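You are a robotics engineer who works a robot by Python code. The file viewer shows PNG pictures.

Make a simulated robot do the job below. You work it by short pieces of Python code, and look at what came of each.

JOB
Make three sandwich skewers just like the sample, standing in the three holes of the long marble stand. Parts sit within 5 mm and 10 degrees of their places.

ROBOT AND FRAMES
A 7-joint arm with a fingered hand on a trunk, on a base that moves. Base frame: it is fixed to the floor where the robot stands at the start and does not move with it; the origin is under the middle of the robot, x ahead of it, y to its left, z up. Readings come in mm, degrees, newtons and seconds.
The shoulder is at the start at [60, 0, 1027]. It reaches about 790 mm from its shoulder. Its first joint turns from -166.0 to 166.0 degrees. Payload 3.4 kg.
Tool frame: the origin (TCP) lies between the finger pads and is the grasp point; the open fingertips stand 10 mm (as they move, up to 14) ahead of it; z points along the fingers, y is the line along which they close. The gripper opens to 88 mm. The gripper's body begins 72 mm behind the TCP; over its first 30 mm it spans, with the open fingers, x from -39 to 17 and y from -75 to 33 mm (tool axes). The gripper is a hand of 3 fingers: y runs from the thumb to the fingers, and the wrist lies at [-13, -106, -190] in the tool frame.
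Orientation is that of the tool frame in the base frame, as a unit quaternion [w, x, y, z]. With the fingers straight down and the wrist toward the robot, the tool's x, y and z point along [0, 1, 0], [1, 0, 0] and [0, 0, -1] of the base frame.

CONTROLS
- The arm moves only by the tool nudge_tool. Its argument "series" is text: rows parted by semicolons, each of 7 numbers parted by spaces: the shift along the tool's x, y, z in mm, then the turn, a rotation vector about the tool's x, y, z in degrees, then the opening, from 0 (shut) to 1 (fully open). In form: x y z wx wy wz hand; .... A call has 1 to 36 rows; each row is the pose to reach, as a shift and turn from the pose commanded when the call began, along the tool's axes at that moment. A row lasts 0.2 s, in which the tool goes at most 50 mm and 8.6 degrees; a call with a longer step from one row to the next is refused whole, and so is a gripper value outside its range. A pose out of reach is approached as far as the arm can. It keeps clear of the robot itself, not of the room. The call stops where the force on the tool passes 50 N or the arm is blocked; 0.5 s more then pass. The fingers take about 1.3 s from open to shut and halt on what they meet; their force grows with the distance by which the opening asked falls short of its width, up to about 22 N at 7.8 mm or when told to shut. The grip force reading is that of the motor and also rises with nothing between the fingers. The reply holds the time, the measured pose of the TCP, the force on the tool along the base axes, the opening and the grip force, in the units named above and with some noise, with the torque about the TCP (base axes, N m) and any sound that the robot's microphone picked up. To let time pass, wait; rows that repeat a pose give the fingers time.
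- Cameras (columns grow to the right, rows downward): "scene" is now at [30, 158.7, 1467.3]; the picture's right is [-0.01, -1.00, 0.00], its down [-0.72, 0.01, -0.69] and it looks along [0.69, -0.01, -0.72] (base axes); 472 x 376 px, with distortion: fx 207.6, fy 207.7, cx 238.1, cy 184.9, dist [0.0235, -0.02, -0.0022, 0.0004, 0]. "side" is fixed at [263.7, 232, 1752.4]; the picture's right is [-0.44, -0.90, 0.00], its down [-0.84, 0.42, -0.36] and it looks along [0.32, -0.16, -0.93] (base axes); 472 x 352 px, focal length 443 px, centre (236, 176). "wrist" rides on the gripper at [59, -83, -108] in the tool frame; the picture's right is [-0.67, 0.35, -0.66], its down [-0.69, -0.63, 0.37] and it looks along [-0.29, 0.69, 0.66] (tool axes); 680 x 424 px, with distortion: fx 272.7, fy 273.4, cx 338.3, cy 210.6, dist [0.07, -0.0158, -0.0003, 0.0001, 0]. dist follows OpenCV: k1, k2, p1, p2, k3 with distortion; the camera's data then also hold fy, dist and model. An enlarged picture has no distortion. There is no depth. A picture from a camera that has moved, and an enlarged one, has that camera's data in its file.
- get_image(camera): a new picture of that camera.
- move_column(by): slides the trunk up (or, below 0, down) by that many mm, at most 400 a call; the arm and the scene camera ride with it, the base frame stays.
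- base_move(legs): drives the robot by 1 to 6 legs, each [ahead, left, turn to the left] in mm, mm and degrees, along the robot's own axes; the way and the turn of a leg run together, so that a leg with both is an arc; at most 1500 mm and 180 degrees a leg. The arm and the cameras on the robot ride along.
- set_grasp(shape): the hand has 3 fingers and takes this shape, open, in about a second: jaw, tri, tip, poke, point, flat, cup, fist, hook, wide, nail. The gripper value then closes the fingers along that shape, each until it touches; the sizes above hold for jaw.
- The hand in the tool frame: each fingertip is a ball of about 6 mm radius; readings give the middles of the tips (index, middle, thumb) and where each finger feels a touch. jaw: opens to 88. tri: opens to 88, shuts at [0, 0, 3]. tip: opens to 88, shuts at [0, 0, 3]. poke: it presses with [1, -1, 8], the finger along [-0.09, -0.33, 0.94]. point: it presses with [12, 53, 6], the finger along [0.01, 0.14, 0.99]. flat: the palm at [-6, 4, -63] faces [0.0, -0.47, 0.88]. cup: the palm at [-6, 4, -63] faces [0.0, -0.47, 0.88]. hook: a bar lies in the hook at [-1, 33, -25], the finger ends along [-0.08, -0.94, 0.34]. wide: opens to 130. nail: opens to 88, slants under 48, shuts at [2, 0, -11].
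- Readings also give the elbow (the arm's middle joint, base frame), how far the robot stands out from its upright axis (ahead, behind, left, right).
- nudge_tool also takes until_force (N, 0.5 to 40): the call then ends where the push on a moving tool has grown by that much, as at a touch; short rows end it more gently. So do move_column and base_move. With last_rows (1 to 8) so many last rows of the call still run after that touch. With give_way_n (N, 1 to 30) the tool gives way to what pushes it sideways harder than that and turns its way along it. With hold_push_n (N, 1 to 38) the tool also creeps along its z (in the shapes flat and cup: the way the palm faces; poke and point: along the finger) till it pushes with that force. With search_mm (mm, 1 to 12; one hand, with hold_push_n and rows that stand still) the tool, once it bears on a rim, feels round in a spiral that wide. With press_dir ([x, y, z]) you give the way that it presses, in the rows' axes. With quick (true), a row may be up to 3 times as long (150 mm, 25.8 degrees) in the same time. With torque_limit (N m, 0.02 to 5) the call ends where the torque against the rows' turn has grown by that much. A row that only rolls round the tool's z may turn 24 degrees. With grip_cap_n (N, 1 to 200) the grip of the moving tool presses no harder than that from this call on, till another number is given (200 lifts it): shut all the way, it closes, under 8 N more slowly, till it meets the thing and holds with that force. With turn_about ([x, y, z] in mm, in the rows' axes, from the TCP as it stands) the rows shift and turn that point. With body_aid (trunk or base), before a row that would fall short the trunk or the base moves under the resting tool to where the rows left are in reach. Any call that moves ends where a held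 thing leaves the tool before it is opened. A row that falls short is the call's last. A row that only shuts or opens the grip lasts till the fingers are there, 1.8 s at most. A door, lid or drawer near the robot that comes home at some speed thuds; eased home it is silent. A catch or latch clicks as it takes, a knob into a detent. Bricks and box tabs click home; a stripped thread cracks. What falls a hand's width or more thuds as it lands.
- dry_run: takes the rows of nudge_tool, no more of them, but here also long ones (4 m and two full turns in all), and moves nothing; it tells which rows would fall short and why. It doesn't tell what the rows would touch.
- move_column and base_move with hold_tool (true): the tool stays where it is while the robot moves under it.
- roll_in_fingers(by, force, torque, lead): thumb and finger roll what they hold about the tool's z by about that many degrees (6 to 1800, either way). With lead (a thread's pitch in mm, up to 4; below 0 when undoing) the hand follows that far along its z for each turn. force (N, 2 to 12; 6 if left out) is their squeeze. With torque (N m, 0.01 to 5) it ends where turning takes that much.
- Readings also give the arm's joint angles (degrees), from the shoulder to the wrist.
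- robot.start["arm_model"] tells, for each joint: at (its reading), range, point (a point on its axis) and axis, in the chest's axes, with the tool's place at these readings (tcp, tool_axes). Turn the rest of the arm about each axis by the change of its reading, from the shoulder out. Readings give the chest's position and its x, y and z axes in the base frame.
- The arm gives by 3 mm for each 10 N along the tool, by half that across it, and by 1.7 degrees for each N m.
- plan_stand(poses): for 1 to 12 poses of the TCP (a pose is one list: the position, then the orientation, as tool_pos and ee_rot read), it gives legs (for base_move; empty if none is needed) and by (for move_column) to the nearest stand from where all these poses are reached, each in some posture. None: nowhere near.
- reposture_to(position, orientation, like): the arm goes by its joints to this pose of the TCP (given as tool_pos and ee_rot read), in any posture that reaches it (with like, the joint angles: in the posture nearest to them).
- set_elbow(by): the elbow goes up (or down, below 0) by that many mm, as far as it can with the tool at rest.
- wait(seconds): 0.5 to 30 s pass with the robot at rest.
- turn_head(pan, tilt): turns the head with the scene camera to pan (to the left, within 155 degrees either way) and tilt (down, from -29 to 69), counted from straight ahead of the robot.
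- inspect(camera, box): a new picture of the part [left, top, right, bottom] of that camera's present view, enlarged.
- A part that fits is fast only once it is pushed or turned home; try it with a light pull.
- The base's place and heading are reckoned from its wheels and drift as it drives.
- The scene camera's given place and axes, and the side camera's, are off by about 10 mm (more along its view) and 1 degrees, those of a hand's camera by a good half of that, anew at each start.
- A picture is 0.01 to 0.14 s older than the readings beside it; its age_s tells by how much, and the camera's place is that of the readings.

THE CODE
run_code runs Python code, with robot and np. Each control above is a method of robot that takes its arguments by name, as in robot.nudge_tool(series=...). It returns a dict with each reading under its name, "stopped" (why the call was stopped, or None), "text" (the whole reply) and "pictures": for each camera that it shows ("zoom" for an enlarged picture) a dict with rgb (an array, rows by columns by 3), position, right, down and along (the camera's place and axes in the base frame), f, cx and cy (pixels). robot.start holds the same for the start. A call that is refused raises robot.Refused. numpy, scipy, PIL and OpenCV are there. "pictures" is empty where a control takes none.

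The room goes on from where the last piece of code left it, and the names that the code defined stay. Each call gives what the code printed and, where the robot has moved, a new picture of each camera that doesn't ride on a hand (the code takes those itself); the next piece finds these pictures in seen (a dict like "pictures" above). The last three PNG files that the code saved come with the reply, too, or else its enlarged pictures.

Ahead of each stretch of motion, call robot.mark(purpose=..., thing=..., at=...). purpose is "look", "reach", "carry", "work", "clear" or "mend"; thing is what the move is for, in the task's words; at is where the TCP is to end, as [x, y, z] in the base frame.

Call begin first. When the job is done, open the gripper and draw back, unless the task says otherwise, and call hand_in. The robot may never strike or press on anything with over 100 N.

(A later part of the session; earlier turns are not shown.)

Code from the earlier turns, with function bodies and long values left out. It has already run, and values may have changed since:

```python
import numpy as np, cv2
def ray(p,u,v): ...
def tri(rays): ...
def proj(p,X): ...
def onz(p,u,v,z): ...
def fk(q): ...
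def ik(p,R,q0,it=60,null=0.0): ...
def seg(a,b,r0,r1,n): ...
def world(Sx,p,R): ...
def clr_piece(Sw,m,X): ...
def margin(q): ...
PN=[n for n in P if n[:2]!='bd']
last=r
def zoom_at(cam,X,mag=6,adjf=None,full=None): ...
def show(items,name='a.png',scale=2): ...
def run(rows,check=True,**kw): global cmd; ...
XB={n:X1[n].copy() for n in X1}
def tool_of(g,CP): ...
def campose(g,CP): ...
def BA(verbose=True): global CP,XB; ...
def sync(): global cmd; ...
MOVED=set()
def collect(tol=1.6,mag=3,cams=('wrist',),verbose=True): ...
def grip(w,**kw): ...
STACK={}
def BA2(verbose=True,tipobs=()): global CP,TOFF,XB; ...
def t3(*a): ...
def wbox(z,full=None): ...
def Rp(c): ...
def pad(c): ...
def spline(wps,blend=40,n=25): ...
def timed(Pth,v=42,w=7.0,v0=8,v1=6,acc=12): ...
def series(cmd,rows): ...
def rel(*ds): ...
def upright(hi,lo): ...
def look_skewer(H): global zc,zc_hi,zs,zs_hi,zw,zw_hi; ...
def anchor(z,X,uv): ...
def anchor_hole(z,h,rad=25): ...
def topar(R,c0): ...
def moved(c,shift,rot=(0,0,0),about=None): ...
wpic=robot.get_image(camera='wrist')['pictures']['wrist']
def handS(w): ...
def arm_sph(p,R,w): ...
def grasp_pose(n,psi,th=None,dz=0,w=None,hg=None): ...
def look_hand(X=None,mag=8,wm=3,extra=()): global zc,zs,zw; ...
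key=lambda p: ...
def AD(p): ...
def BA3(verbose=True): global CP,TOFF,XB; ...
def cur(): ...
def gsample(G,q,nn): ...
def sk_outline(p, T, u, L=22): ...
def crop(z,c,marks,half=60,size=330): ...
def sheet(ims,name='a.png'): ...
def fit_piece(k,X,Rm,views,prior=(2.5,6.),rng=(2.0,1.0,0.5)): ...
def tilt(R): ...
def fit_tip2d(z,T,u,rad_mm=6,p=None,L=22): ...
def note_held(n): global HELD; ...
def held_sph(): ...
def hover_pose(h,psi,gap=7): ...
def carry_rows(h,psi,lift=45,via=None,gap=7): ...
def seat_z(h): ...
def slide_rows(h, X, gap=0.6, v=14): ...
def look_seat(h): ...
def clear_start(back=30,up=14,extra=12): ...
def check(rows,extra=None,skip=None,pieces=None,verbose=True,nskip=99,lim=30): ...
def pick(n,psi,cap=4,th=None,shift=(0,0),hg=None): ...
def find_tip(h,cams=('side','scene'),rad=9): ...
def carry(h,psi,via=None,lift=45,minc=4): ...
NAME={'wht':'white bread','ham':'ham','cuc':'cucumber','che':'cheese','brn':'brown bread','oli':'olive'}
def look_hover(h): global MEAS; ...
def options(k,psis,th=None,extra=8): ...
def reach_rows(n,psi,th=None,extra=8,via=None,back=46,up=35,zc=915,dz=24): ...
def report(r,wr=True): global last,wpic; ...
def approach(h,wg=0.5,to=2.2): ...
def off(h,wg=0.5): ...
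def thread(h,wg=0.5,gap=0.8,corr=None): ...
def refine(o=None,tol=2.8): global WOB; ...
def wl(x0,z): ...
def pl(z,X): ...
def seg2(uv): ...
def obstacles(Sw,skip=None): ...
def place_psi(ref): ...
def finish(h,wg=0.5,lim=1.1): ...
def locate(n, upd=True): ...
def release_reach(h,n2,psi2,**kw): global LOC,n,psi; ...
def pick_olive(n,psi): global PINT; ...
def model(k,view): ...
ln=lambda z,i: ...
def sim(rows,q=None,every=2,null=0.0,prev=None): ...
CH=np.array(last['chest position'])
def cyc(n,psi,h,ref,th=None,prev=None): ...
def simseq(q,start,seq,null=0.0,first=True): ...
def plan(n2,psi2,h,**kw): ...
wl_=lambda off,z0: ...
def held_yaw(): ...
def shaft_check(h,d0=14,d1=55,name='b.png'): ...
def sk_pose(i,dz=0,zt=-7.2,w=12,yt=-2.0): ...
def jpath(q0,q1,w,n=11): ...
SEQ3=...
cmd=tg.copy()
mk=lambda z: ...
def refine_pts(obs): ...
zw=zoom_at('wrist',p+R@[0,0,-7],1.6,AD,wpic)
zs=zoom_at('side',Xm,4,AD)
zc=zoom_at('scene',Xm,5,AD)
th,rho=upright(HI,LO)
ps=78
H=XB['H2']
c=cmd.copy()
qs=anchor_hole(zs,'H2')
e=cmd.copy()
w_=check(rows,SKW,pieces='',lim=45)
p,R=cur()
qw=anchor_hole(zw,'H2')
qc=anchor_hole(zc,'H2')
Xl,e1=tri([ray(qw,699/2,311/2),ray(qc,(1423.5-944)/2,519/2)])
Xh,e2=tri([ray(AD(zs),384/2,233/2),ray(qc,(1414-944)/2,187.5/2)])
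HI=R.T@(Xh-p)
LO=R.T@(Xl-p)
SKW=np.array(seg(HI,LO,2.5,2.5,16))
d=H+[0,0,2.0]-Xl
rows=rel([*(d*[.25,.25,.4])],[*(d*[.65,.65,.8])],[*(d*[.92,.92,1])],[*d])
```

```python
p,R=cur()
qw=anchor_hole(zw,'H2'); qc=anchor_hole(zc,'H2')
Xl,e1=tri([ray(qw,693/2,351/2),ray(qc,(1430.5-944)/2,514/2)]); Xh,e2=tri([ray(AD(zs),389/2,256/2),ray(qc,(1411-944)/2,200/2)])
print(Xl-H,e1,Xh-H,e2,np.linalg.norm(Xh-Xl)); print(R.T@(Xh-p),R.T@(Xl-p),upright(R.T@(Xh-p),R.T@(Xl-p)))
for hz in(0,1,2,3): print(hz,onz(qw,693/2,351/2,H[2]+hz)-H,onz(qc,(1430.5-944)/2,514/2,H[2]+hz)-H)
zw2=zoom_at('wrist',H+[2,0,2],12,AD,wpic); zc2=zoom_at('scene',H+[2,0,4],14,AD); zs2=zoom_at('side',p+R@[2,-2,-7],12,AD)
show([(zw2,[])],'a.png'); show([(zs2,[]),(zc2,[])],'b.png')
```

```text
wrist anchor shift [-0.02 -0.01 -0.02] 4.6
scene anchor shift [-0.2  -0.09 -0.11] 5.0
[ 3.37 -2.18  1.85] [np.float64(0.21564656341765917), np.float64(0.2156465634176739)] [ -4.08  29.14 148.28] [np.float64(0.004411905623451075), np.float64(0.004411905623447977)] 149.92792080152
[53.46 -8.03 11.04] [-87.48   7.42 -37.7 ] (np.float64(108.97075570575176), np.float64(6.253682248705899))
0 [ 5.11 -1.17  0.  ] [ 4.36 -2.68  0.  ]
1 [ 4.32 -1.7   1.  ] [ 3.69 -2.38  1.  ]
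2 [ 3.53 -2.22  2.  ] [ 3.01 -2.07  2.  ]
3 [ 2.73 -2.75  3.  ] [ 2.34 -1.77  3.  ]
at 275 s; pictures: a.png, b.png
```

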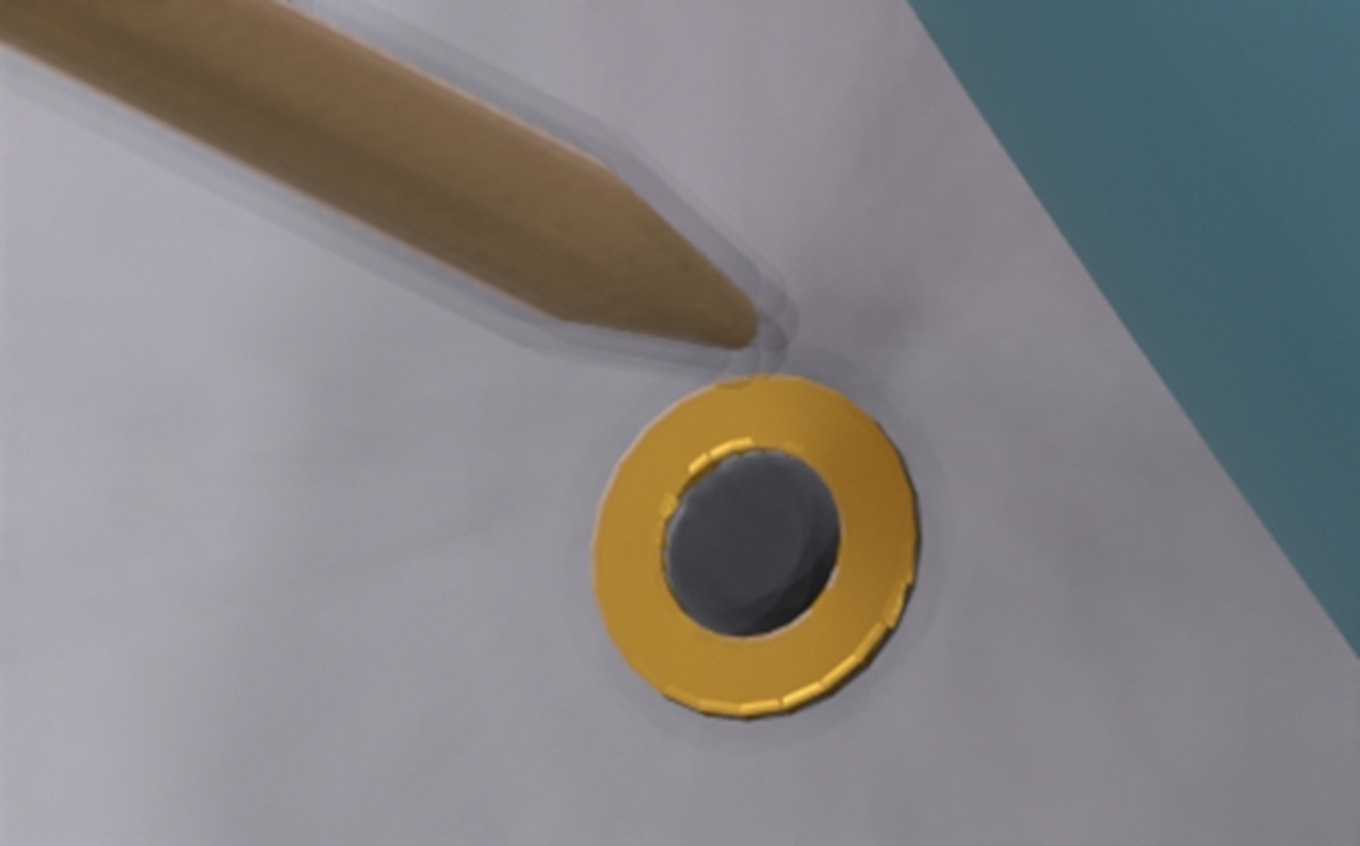

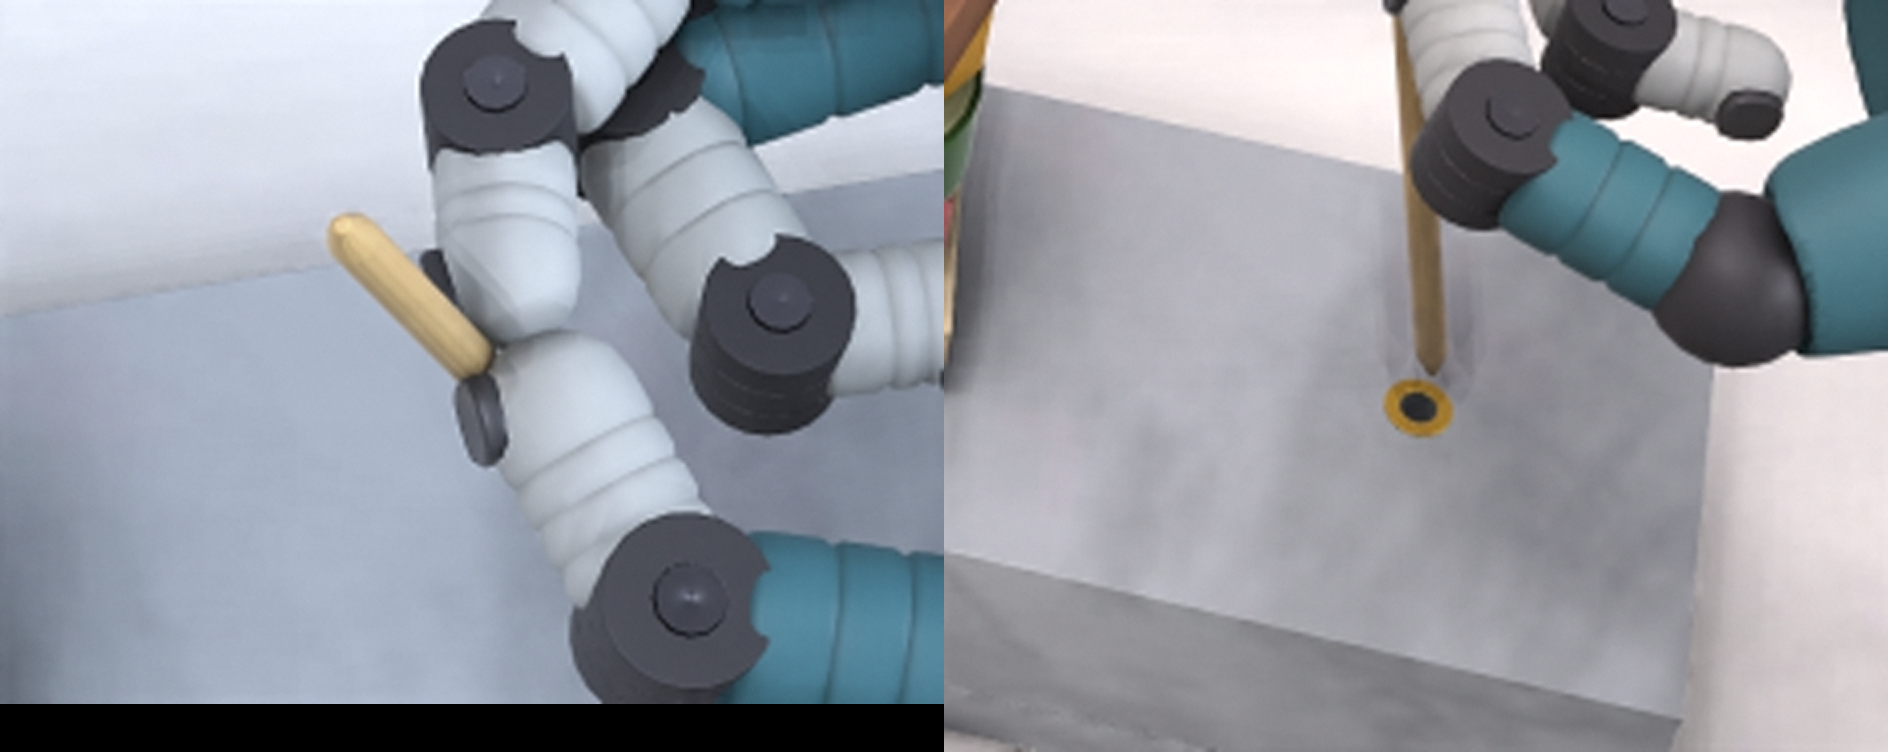

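```python
HI=R.T@(Xh-p); LO=R.T@(Xl-p); sync(); dxy=(H-Xl)[:2]+[-0.75,0.25]
rows=rel([*(dxy*.6),0],[*dxy,-0.4],[*dxy,-1.8],[*dxy,-3.2]); run(rows); refine(); look_skewer(H)
zw=zoom_at('wrist',H+[0,0,2],8,AD,wpic); show([(zw,[proj(AD(zw),H)])],'a.png')
```

```text
stop: None t 276.5 pos [508.2 124.1 951.6] err [-1.22 -0.07  0.71] [78.1 97.8 -0.6] F [-0.4, -1.1, -0.7] w 0.2 gf 4.7 tips [2.8, 4.7, -9.1] [0.9, -6.8, -11.8] q [ -80.  -70. -121.  132.   67.   43.  -70.] elb z 1100.5
  >> touch: [[0.8, 0.0, -5.5], -, [0.7, -3.3, -7.3]]
refine 4 landmarks [ 0.78 -1.48 -0.27  0.    0.    0.07] rms 0.34
lo [510.16  97.99 860.48] hi [ 502.72  129.37 1006.9 ]
at 276 s; pictures: scene, side, b.png, a.png
```

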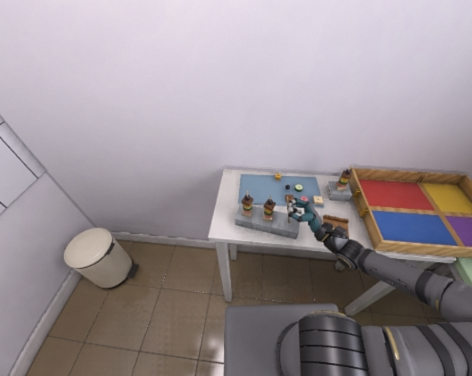

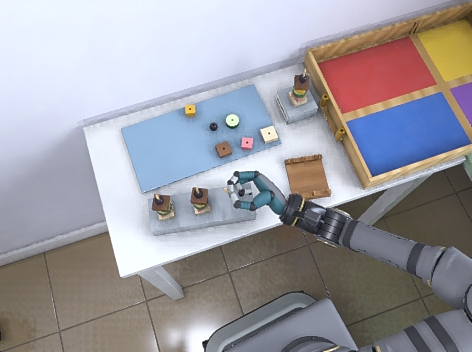

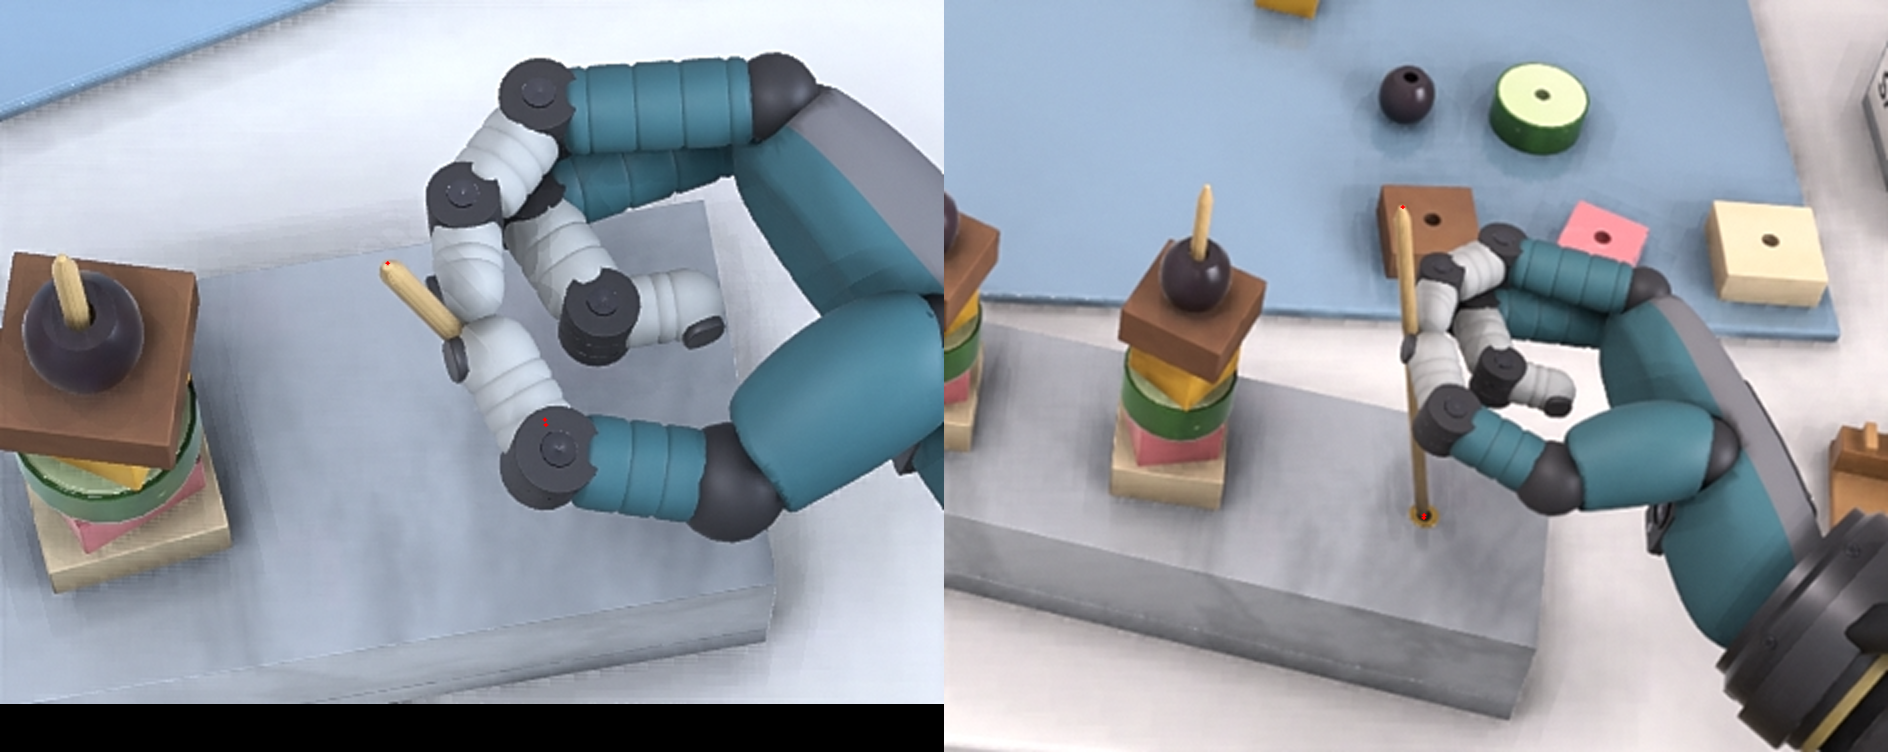

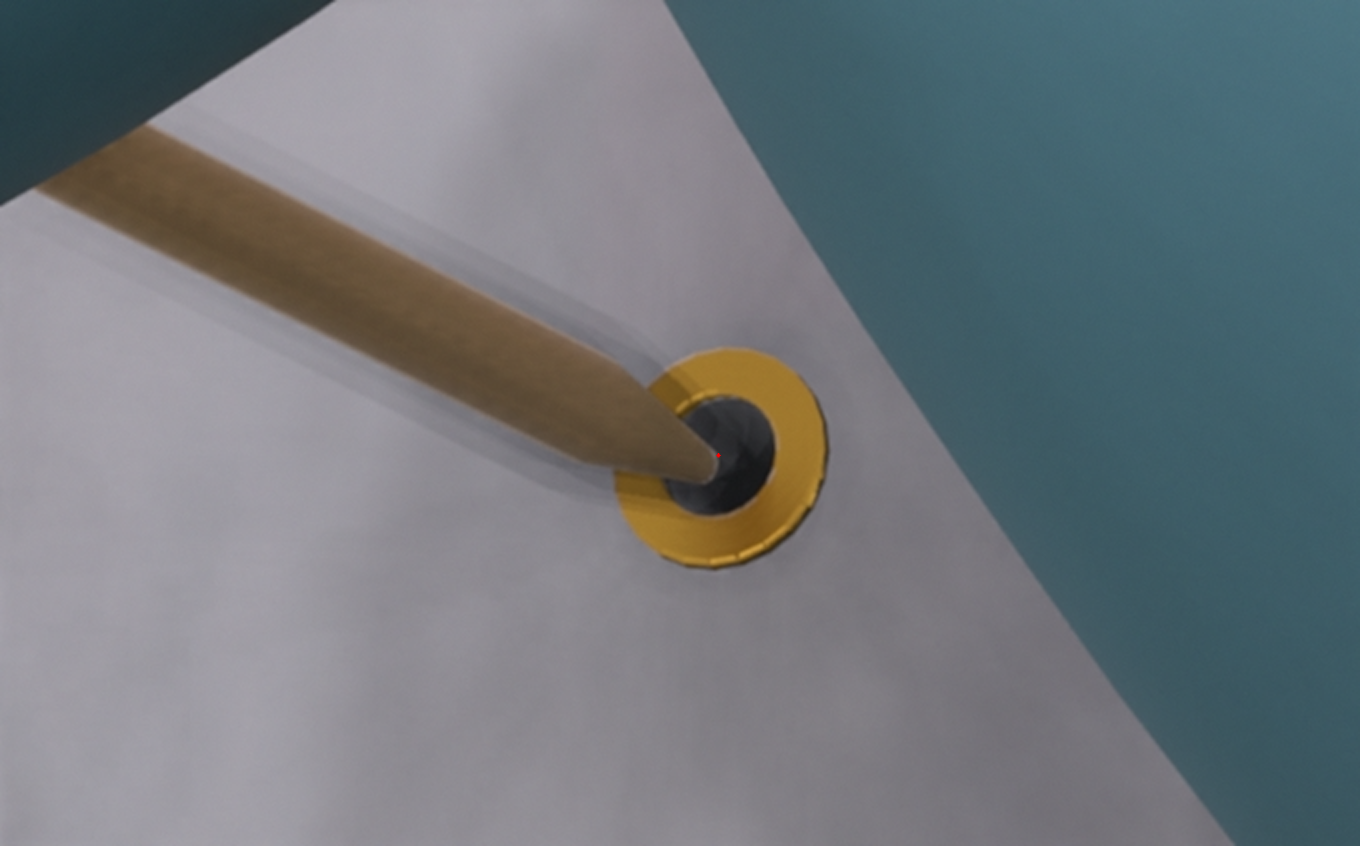

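```python
sync(); p,R=cur(); lo=p+R@LO; hi=p+R@HI; u=(hi-lo)/np.linalg.norm(hi-lo); Lp=93.; Pt=R.T@(lo+u*Lp-p); print(Pt,lo-H,u)
rows=[]
for dep,fr in((2,0),(4.5,0),(7,.03),(8.5,.22),(10,.46),(11.5,.7),(13,.88),(15,.98),(17,1)):
    uu=u*(1-fr)+np.array([0,0,1.])*fr; uu/=np.linalg.norm(uu); P=H+uu*(Lp-dep)+(lo-H)*(0.4 if dep<3 else 0)
    e=cmd.copy(); e[6]+=5.0*fr; e[:3]=P-(Rp(e)@Rp(cmd).T@R)@Pt; rows.append(e)
rows=np.array(rows); print((rows-cmd).round(1)); check(rows,pieces='',lim=45)
f_=rows[-1]-pad([0,0,13]); print('seated',{k:round(v) for k,v in obstacles(world(handS(4),f_[:3],Rp(f_))).items() if v<60})
run(rows,until_force=2); refine(); look_skewer(H)
```

```text
[-0.06 -2.16 -7.47] [-0.98  0.29  0.12] [-0.05  0.21  0.98]
[[  0.7  -0.6  -2.    0.    0.    0.    0. ]
 [  1.2  -1.2  -4.5   0.    0.    0.    0. ]
 [  1.5  -2.3  -6.8   0.    0.    0.    0.1]
 [  2.3  -5.9  -7.7   0.    0.    0.    1.1]
 [  3.4 -10.3  -8.6   0.    0.    0.    2.3]
 [  4.4 -14.6  -9.7   0.    0.    0.    3.5]
 [  5.1 -17.7 -11.1   0.    0.    0.    4.4]
 [  5.5 -19.4 -13.1   0.    0.    0.    4.9]
 [  5.6 -19.7 -15.1   0.    0.    0.    5. ]]
n 9 clear {'hand:rack': (37, 8), 'hand:H1': (33, 0), 'arm:rack': (44, 8)} | q_end [ -82.  -68. -124.  128.   65.   45.  -63.    0.] margin 13.0 max e 0.0
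seated {'stand': 36, 'table': 42, 'rack': 25, 'H1': 36}
stop: None t 278.7 pos [514.9 103.4 935.7] err [ 0.12 -1.12 -1.52] [78.6 98.  -5.3] F [0.5, -0.3, 0.7] w 0.2 gf 4.4 tips [2.8, 4.7, -9.1] [0.9, -6.8, -11.8] q [ -82.  -68. -124.  128.   64.   45.  -63.] elb z 1104.4
  >> touch: [[0.9, 0.1, -6.1], -, [-0.3, -2.8, -7.8]]
refine 6 landmarks [ 1.39 -0.81 -1.17 -0.01 -0.01  0.03] rms 0.18
lo [508.63  80.1  844.87] hi [512.61 108.15 992.1 ]
at 279 s; pictures: scene, side, a.png, b.png
```

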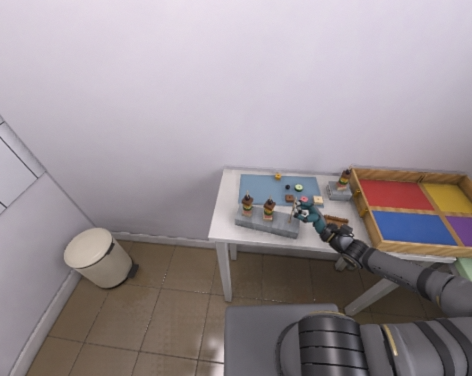

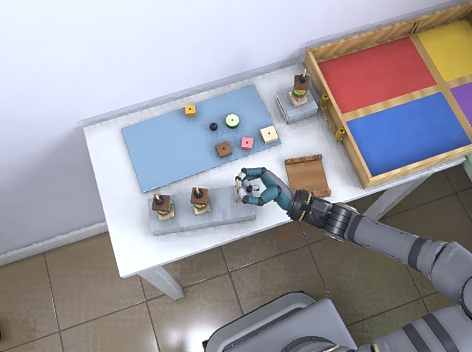

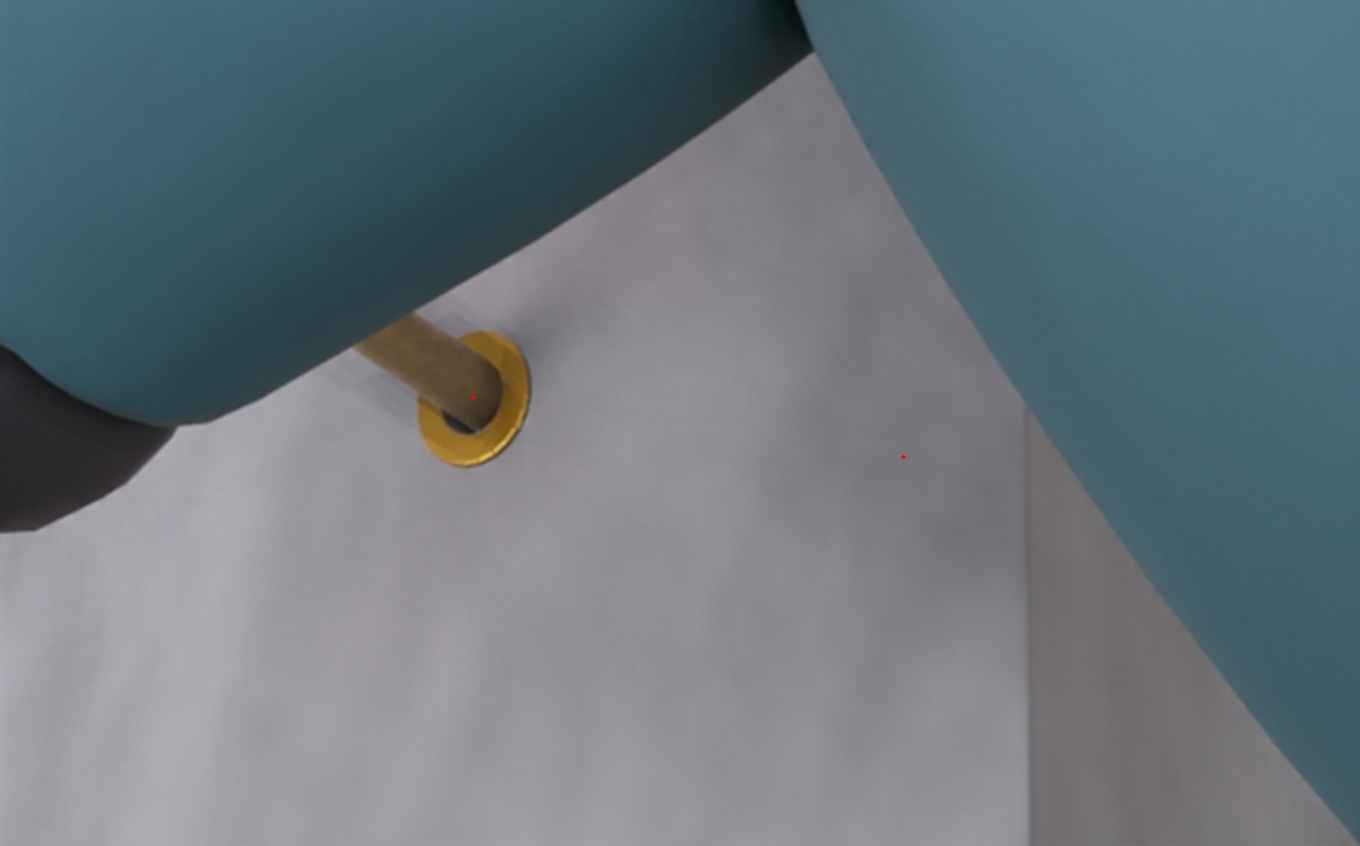

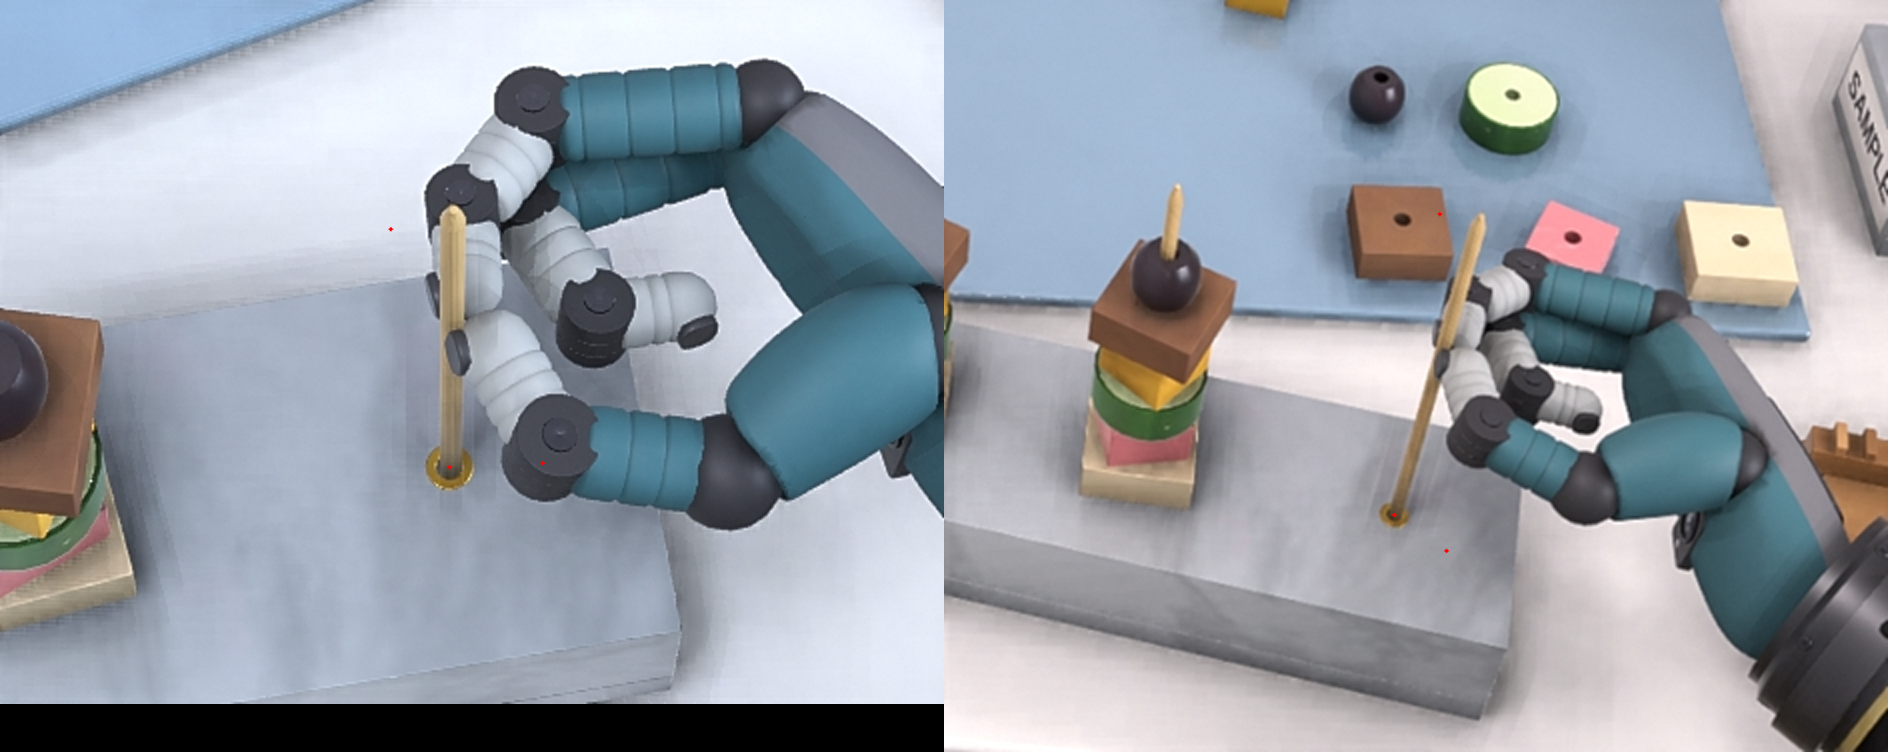

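```python
Xh,e2=t3((zs,453.5,208),(zc,1481.5-944,215)); print(Xh-H,e2)
sync(); dz=-(Xh[2]-H[2]-120.3)+0.3; dxy=np.clip((H-Xh)[:2]*0.55,-1.2,1.2); print(dz,dxy); assert -16<dz<-9
rows=rel([*(dxy*.5),dz*.2],[*dxy,dz*.48],[*dxy,dz*.74],[*dxy,dz*.92],[*dxy,dz]); check(rows,pieces='',lim=40)
run(rows,until_force=2); refine()
zs=zoom_at('side',H+[0,-25,60],6,AD); zc=zoom_at('scene',H+[0,-25,60],6,AD)
show([(z,[proj(AD(z),H+[0,0,120.3])]) for z in(zs,zc)],'b.png')
STACK['H2']=860
for ps,th_ in((82.5,20),(82.5,17),(76,20),(72,20),(-7.5,20),(90,18)):
    g=grasp_pose('wht2',ps,th=th_,w=40); Sw,q,er=arm_sph(g[:3],Rp(g),40); c_=obstacles(Sw); pc=sorted((round(clr_piece(Sw,m,XB)),m) for m in PN if m!='wht2' and m not in MOVED)[:2]
    print(ps,th_,{k:round(v) for k,v in c_.items() if v<60},pc)
```

```text
[ -0.06   0.5  132.9 ] [0.03 0.03]
-12.298204529137958 [ 0.04 -0.27]
n 5 clear {'hand:stand': (37, 4), 'hand:rack': (25, 4), 'arm:rack': (35, 4)} | q_end [ -83.  -70. -125.  127.   63.   45.  -64.    0.] margin 14.0 max e 0.0
stop: None t 280.1 pos [515.6 104.4 924.3] err [ 0.8   0.37 -0.5 ] [78.6 98.2 -5.3] F [0.4, 0.1, 0.0] w 0.2 gf 4.5 tips [2.8, 4.7, -9.1] [0.9, -6.8, -11.8] q [ -84.  -70. -126.  127.   64.   46.  -64.] elb z 1098.7
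  >> touch: [[0.5, 0.3, -6.2], -, [0.7, -2.2, -7.2]]
refine 5 landmarks [ 0.98 -0.25 -0.55 -0.07  0.07  0.04] rms 0.27
82.5 20 {'sample': 19, 'table': 7, 'rack': 7} [(40, 'ham1'), (53, 'cuc2')]
82.5 17 {'sample': 22, 'table': 7, 'rack': 8} [(40, 'ham1'), (53, 'cuc2')]
76 20 {'sample': 16, 'table': 7, 'rack': 9} [(37, 'ham1'), (57, 'cuc2')]
72 20 {'sample': 14, 'table': 7, 'rack': 11} [(35, 'ham1'), (59, 'cuc2')]
-7.5 20 {'sample': 14, 'table': 7, 'rack': 22, 'H1': 50, 'H2': 15} [(5, 'ham1'), (52, 'cuc2')]
90 18 {'sample': 25, 'table': 7, 'rack': 7} [(39, 'ham1'), (49, 'cuc2')]
at 280 s; pictures: scene, side, b.png
```

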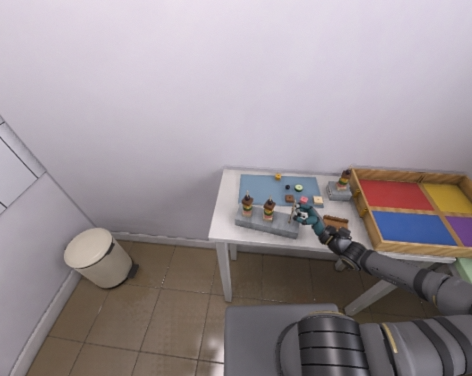

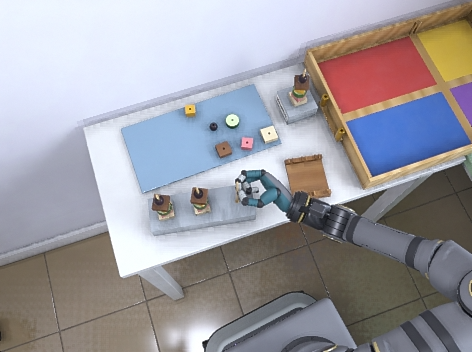

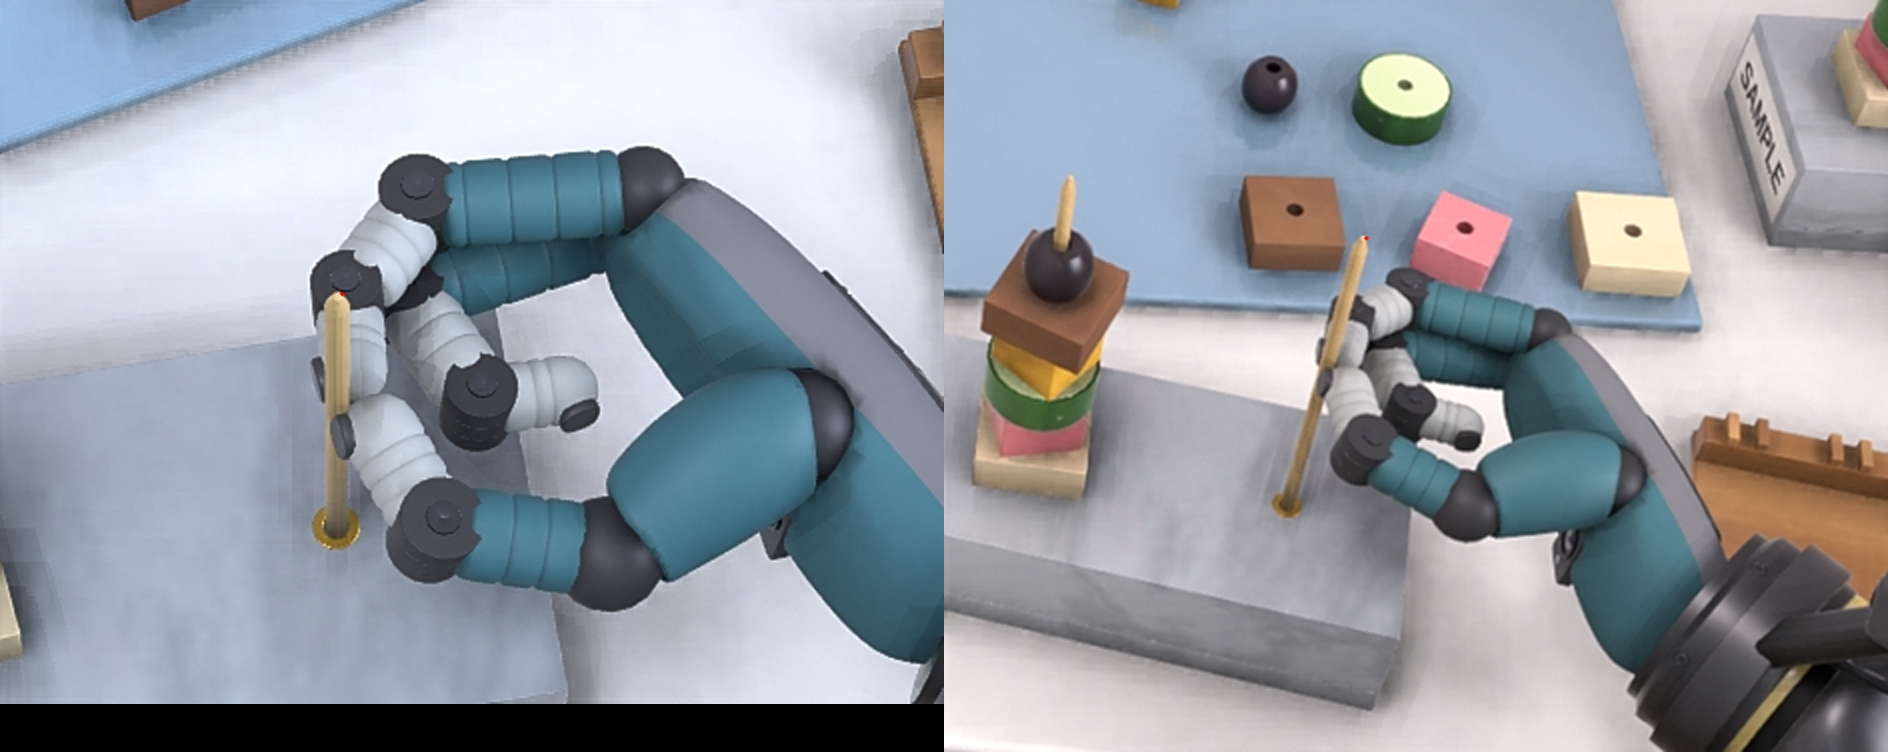

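```python
sync(); c=cmd.copy(); c[5]=88; a=c.copy(); a[:3]+=-Rp(c)[:,2]*42+[4,0,24]; a[5]=60; a[4]=90
pre=grasp_pose('wht2',84,th=19,dz=24,w=40); b1=pad([572,10,945,82,52,46,2]); b2=pre+pad([-10,8,45,0,3])
rows=timed(spline([c,a,b1,b2,pre],blend=[18,50,30]),v=38,w=7.0)
sh=last['shape']; last['shape']='tip'; cmd[5]=88; check(rows,pieces='wht2',skip='H2',nskip=2,lim=45); last['shape']=sh; cmd[5]=0
qn=sim(rows,every=4,null=0.005); SEQ3[0]=('wht2',84,'H2',80,19)
print('as is'); simseq(qn,pre,SEQ3,null=0.005)
ql,er=ik(pre[:3]-CH,Rp(pre),[-100,-72,-102,95,-66,38,18],it=80); print('low',np.round(ql),np.round(fk(ql)[2][3]+CH)); simseq(ql,pre,SEQ3,null=0.005)
qa_,er=ik(a[:3]-CH,Rp(a),last['joint angles'],it=60); t2=pad([600,-15,915,83,24,40]); q2_,er=ik(t2[:3]-CH,Rp(t2),ql,it=80); print(np.round(qa_),np.round(q2_)); jpath(qa_,q2_,60,9)
```

```text
n 16 clear {'hand:sample': (27, 15), 'hand:stand': (39, 0), 'hand:rack': (19, 15), 'hand:H2own': (20, 0), 'hand:pieces': (43, 15), 'arm:rack': (38, 0), 'hand:H2': (26, 2)} | q_end [-120.  -42. -144.   95.   22.   24.  -43.    0.] margin 3.0 max e 0.0
0 [514.  96. 929.  78.  96.  82.   5.] [ -83.  -67. -126.  127.   63.   46.  -63.] 0.0 [ 142. -124. 1111.] [370. -66. 905.]
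4 [536.  41. 944.  80.  74.  54.   4.] [ -84.  -49. -122.  118.   54.   45.  -51.] 0.0 [ 154.  -87. 1183.] [ 398. -121.  990.]
8 [578.   4. 937.  82.  48.  46.   2.] [ -96.  -40. -125.  106.   38.   39.  -44.] 0.0 [ 192.  -55. 1213.] [ 452. -128. 1056.]
12 [618. -35. 900.  84.  24.  40.   0.] [-112.  -39. -135.   97.   18.   29.  -36.] 0.0 [ 236.  -37. 1213.] [ 504. -110. 1069.]
15 [630. -44. 862.  84.  19.  40.   0.] [-115.  -45. -137.   95.   10.   23.  -34.] 0.0 [ 253.  -48. 1194.] [ 517. -106. 1037.]
as is
wht2 84 pick [-116  -48 -137   95    8   21  -34] [ 257  -56 1180] seat [ -86  -23 -101  140   73    1  -80] e 0 margin 7 maxstep 31
ham1 57 pick [-144  -27 -147  117  -11   -3   28] [ 273   52 1244] seat [ -83  -34 -100  133   -1   15  -25] e 137 margin 0 maxstep 39
cuc2 75 pick [-133  -50 -142   89  -14   14    5] [ 307  -21 1173] seat [-75 -26 -90 137   0  10 -11] e 0 margin 5 maxstep 18
che1 70 pick [-152  -56 -147   73  -46   20   47] [ 359   33 1147] seat [-111   20 -113  143   -1    9   59] e 2 margin 0 maxstep 20
brn1 86 pick [-134  -39 -144  105    3    9  -17] [ 287    6 1213] seat [-123   16 -130  140   26   12   10] e 1 margin 0 maxstep 15
oli2 85 pick [-138  -50 -143   86   -6   17   -8] [ 321   -5 1171] seat [-60 -21 -74 133  13  22 -24] e 0 margin 1 maxstep 25
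low [ -97.  -73. -101.   95.  -65.   37.   16.] [ 210. -121. 1094.]
wht2 84 pick [ -98  -75 -104   95  -67   35   16] [ 213 -122 1086] seat [ -86  -24 -101  140  -65    0   58] e 0 margin 7 maxstep 7
ham1 57 pick [-122  -39 -135  113 -108   13  114] [ 262  -17 1214] seat [-80 -54 -92 133 -57  24  22] e 0 margin 7 maxstep 21
cuc2 75 pick [-120  -62 -121   89  -64   23   40] [ 289  -67 1133] seat [-76 -39 -88 137 -55  15  37] e 0 margin 10 maxstep 9
che1 70 pick [-143  -64 -129   73  -71   28   59] [ 354   -1 1123] seat [-53 -11 -49 143 -78  27 123] e 0 margin 4 maxstep 36
brn1 86 pick [-115  -56 -117  105  -75   22   45] [ 266  -66 1161] seat [-58 -20 -57 141 -70  25  93] e 0 margin 2 maxstep 18
oli2 85 pick [-122  -68 -114   86  -68   29   32] [ 302  -68 1111] seat [-73 -50 -77 133 -54  32  32] e 0 margin 6 maxstep 18
[ -80.  -58. -124.  125.   60.   49.  -56.] [-89. -69. -94. 105. -60.  39.  21.]
0.0 [510.  64. 943.] [78. 90.  5.] {'stand': 69, 'table': 79, 'rack': 58, 'tray': 56, 'H1': 82, 'H2': 30} pc 110
0.12 [501.  85. 937.] [88. 84.  6.] {'stand': 59, 'table': 86, 'rack': 65, 'tray': 56, 'H1': 55, 'H2': 16} pc 113
0.25 [495.  95. 925.] [95. 77.  8.] {'stand': 51, 'rack': 71, 'tray': 63, 'H1': 41, 'H2': 7} pc 113
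0.38 [495.  94. 911.] [101.  69.  10.] {'stand': 37, 'table': 77, 'rack': 76, 'tray': 76, 'H1': 40, 'H2': 6} pc 105
0.5 [502.  84. 899.] [104.  60.  13.] {'stand': 23, 'table': 63, 'rack': 77, 'H1': 49, 'H2': 13} pc 92
0.62 [517.  67. 890.] [106.  50.  15.] {'stand': 17, 'table': 54, 'rack': 81, 'H1': 70, 'H2': 31} pc 75
0.75 [540.  43. 889.] [104.  41.  15.] {'stand': 30, 'table': 53, 'rack': 75, 'H2': 42} pc 58
0.88 [569.  15. 897.] [98. 32. 11.] {'stand': 44, 'table': 63, 'rack': 68, 'H2': 70} pc 43
1.0 [600. -15. 915.] [83. 24. -0.] {'sample': 67, 'stand': 80, 'table': 85, 'rack': 71, 'H2': 85} pc 65
at 280 s; pictures: none, as the robot has not moved
```

```python
robot.mark(purpose='clear',thing='skewer',at=[float(v) for v in a[:3]])
r=robot.set_grasp(shape='tip'); cmd[5]=88; report(r); sync()
c=cmd.copy(); a=c.copy(); a[:3]+=-Rp(c)[:,2]*42+[4,0,24]; a[5]=60; a[4]=90
rows=timed(spline([c,a,b1,b2,pre],blend=[18,50,30]),v=38,w=7.0)
robot.mark(purpose='reach',thing=NAME['wht'],at=[float(v) for v in pre[:3]-[0,0,24]])
run(rows,grip_cap_n=4); n='wht2'; psi=84; LOC=locate(n); ims=find_tip('H2'); sheet(ims,'b.png')
simseq(np.array(last['joint angles'],float),pre,SEQ3,null=0.005)
```

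```text
stop: None t 281.0 pos [515.4 104.4 924.1] err [ 0.8  -0.04 -0.78] [78.5 98.1 -5.3] F [0.7, -0.7, 1.2] w 77.2 gf 0.0 tips [0.1, 47.3, 2.2] [0.8, -46.9, 1.6] q [ -84.  -70. -126.  127.   64.   46.  -64.] elb z 1098.3
stop: None t 286.7 pos [628.6 -45.6 861.1] err [-1.   -1.45 -0.51] [84.  18.9  0.1] F [0.3, -0.5, 0.5] w 39.8 gf 0.1 tips [0.1, 25.9, 2.7] [0.3, -25.9, 2.1] q [-114.  -46. -135.   95.    5.   23.  -31.] elb z 1189.7
refine 5 landmarks [ 1.32 -0.87 -0.7  -0.01  0.01 -0.  ] rms 0.21
target wht2 seen at [-0.11 -0.04] score 9.0 (array([-0.6,  1.5]), -8.0) inl 0.88
tip H2 [  0.02   4.72 120.3 ] agree True {'side': ([0.14, 4.7], 4.8), 'scene': ([-0.21, 4.75], 4.7)}
wht2 84 pick [-114  -49 -135   95    4   21  -31] [ 255  -60 1177] seat [ -86  -23 -101  140   21    0  -28] e 0 margin 7 maxstep 36
ham1 57 pick [-144  -27 -147  117  -11   -3   28] [ 273   53 1244] seat [ -83  -35 -100  133   -2   15  -24] e 137 margin 0 maxstep 40
cuc2 75 pick [-133  -50 -142   89  -15   14    5] [ 307  -21 1173] seat [-75 -27 -90 137  -1  10 -11] e 0 margin 5 maxstep 18
che1 70 pick [-152  -56 -147   73  -46   20   47] [ 359   33 1147] seat [-111   20 -113  143   -1    9   59] e 2 margin 0 maxstep 20
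brn1 86 pick [-134  -39 -144  105    3    9  -17] [ 287    6 1213] seat [-123   16 -130  140   26   12   10] e 1 margin 0 maxstep 15
oli2 85 pick [-138  -50 -143   86   -6   17   -8] [ 321   -5 1171] seat [-60 -21 -74 133  13  22 -24] e 0 margin 1 maxstep 25
at 287 s; pictures: scene, side, a.png, b.png
```

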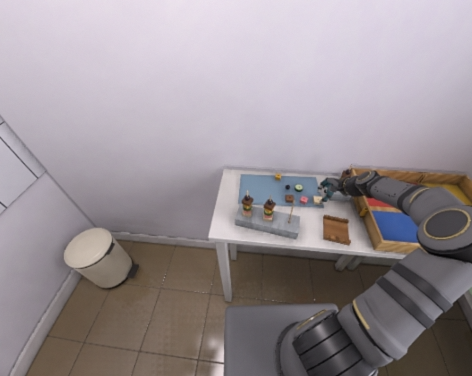

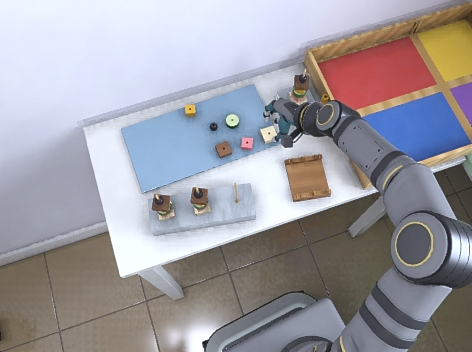

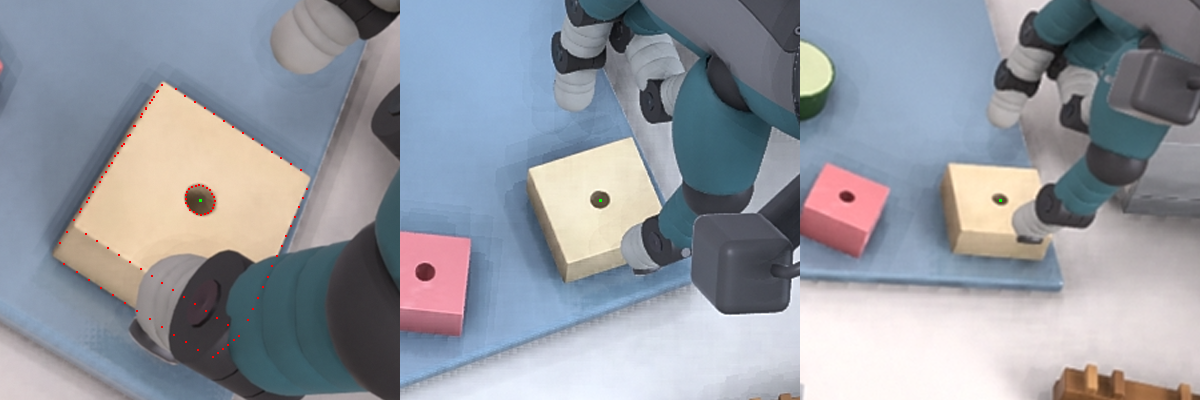

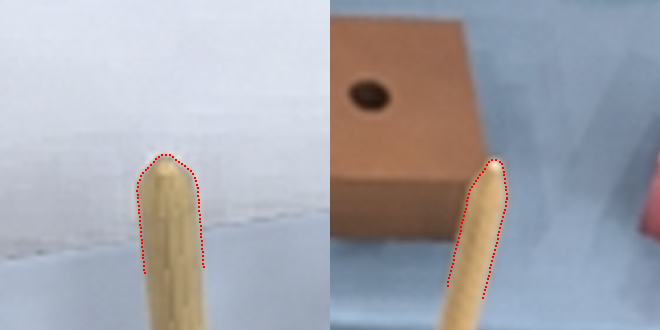

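```python
def with_elbow(q,z):
    t0,R0_,_,_=fk(q); q=q.copy()
    for i in range(400):
        t,Rc,pts,ax=fk(q)
        if pts[3][2]+CH[2]<=z or margin(q).min()<2: break
        J=np.vstack([np.cross(ax,t-pts).T,200*ax.T]); nv=np.linalg.svd(J)[2][-1]
        if fk(q+nv)[2][3][2]>pts[3][2]: nv=-nv
        q,er=ik(t0,R0_,q+nv*1.5,it=8)
    return q
for z in(1100,1080,1065):
    q=with_elbow(np.array(last['joint angles'],float),z); print('---',z,np.round(q),np.round(fk(q)[2][3]+CH))
    for nl in(0,0.005): simseq(q,pre,SEQ3[:2] if nl==0 else SEQ3,null=nl)
```

```text
--- 1100 [ -97.  -72. -103.   95.  -63.   36.   14.] [ 210. -120. 1098.]
wht2 84 pick [ -98  -74 -106   95  -64   33   15] [ 214 -121 1091] seat [ -86  -24 -101  140  -67    0   60] e 0 margin 7 maxstep 8
ham1 57 pick [-123  -38 -136  113 -108   13  115] [ 263  -15 1215] seat [-80 -55 -92 133 -59  25  24] e 0 margin 7 maxstep 22
wht2 84 pick [ -99  -73 -106   95  -64   33   15] [ 215 -120 1092] seat [ -86  -24 -101  140  -60    0   53] e 0 margin 7 maxstep 8
ham1 57 pick [-127  -36 -141  113 -111   10  120] [ 267   -3 1221] seat [-80 -53 -93 133 -55  23  21] e 0 margin 2 maxstep 24
cuc2 75 pick [-121  -61 -122   89  -62   22   39] [ 290  -65 1136] seat [-75 -39 -88 137 -53  15  36] e 0 margin 10 maxstep 10
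che1 70 pick [-143  -63 -130   73  -70   27   59] [ 354    1 1125] seat [-52 -11 -49 143 -78  27 123] e 0 margin 4 maxstep 39
brn1 86 pick [-115  -55 -117  105  -74   21   44] [ 266  -66 1162] seat [-57 -20 -57 141 -69  25  92] e 0 margin 2 maxstep 18
oli2 85 pick [-122  -68 -114   86  -67   29   32] [ 302  -68 1111] seat [-73 -50 -77 133 -54  32  32] e 0 margin 6 maxstep 19
--- 1080 [-96. -77. -99.  95. -69.  40.  17.] [ 207. -125. 1079.]
wht2 84 pick [ -97  -78 -101   95  -71   37   18] [ 210 -126 1072] seat [-82 -40 -94 140 -94  15  78] e 0 margin 6 maxstep 7
ham1 57 pick [-111  -49 -121  113 -107   24  104] [ 247  -58 1185] seat [-80 -62 -90 133 -68  30  29] e 0 margin 7 maxstep 17
wht2 84 pick [ -97  -78 -102   95  -71   37   18] [ 211 -126 1074] seat [ -86  -24 -101  140  -75    1   67] e 0 margin 6 maxstep 7
ham1 57 pick [-116  -44 -127  113 -107   19  108] [ 254  -40 1200] seat [-80 -56 -92 133 -61  25  25] e 0 margin 7 maxstep 18
cuc2 75 pick [-119  -63 -119   89  -67   24   41] [ 288  -71 1128] seat [-76 -41 -88 137 -58  16  40] e 0 margin 10 maxstep 9
che1 70 pick [-142  -64 -128   73  -73   29   60] [ 354   -4 1120] seat [-55 -12 -51 143 -78  27 124] e 0 margin 4 maxstep 32
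brn1 86 pick [-114  -56 -116  105  -76   22   45] [ 265  -68 1158] seat [-59 -21 -58 141 -71  26  93] e 0 margin 2 maxstep 16
oli2 85 pick [-122  -68 -113   86  -68   29   33] [ 302  -69 1110] seat [-73 -51 -77 133 -55  32  32] e 0 margin 6 maxstep 18
--- 1065 [-96. -81. -96.  95. -74.  43.  19.] [ 205. -129. 1064.]
wht2 84 pick [-97 -82 -98  95 -76  41  19] [ 208 -129 1057] seat [-81 -54 -91 140 -98  27  75] e 0 margin 2 maxstep 7
ham1 57 pick [-106  -58 -112  113 -109   32   98] [ 236  -86 1155] seat [-80 -68 -89 133 -74  35  33] e 0 margin 7 maxstep 15
wht2 84 pick [-97 -82 -99  95 -75  40  19] [ 208 -128 1059] seat [-83 -34 -96 140 -92   9  79] e 0 margin 2 maxstep 7
ham1 57 pick [-112  -47 -122  113 -107   22  105] [ 249  -53 1190] seat [-80 -58 -91 133 -62  26  26] e 0 margin 7 maxstep 17
cuc2 75 pick [-119  -64 -118   89  -68   24   42] [ 287  -73 1125] seat [-76 -42 -87 137 -59  17  41] e 0 margin 10 maxstep 9
che1 70 pick [-142  -65 -127   73  -74   29   60] [ 353   -5 1118] seat [-56 -12 -53 143 -79  28 124] e 0 margin 4 maxstep 30
brn1 86 pick [-114  -57 -115  105  -77   23   45] [ 265  -70 1156] seat [-60 -21 -59 141 -71  27  94] e 0 margin 2 maxstep 16
oli2 85 pick [-122  -69 -113   86  -69   29   33] [ 302  -69 1109] seat [-73 -51 -77 133 -55  32  33] e 0 margin 6 maxstep 17
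at 287 s; pictures: none, as the robot has not moved
```

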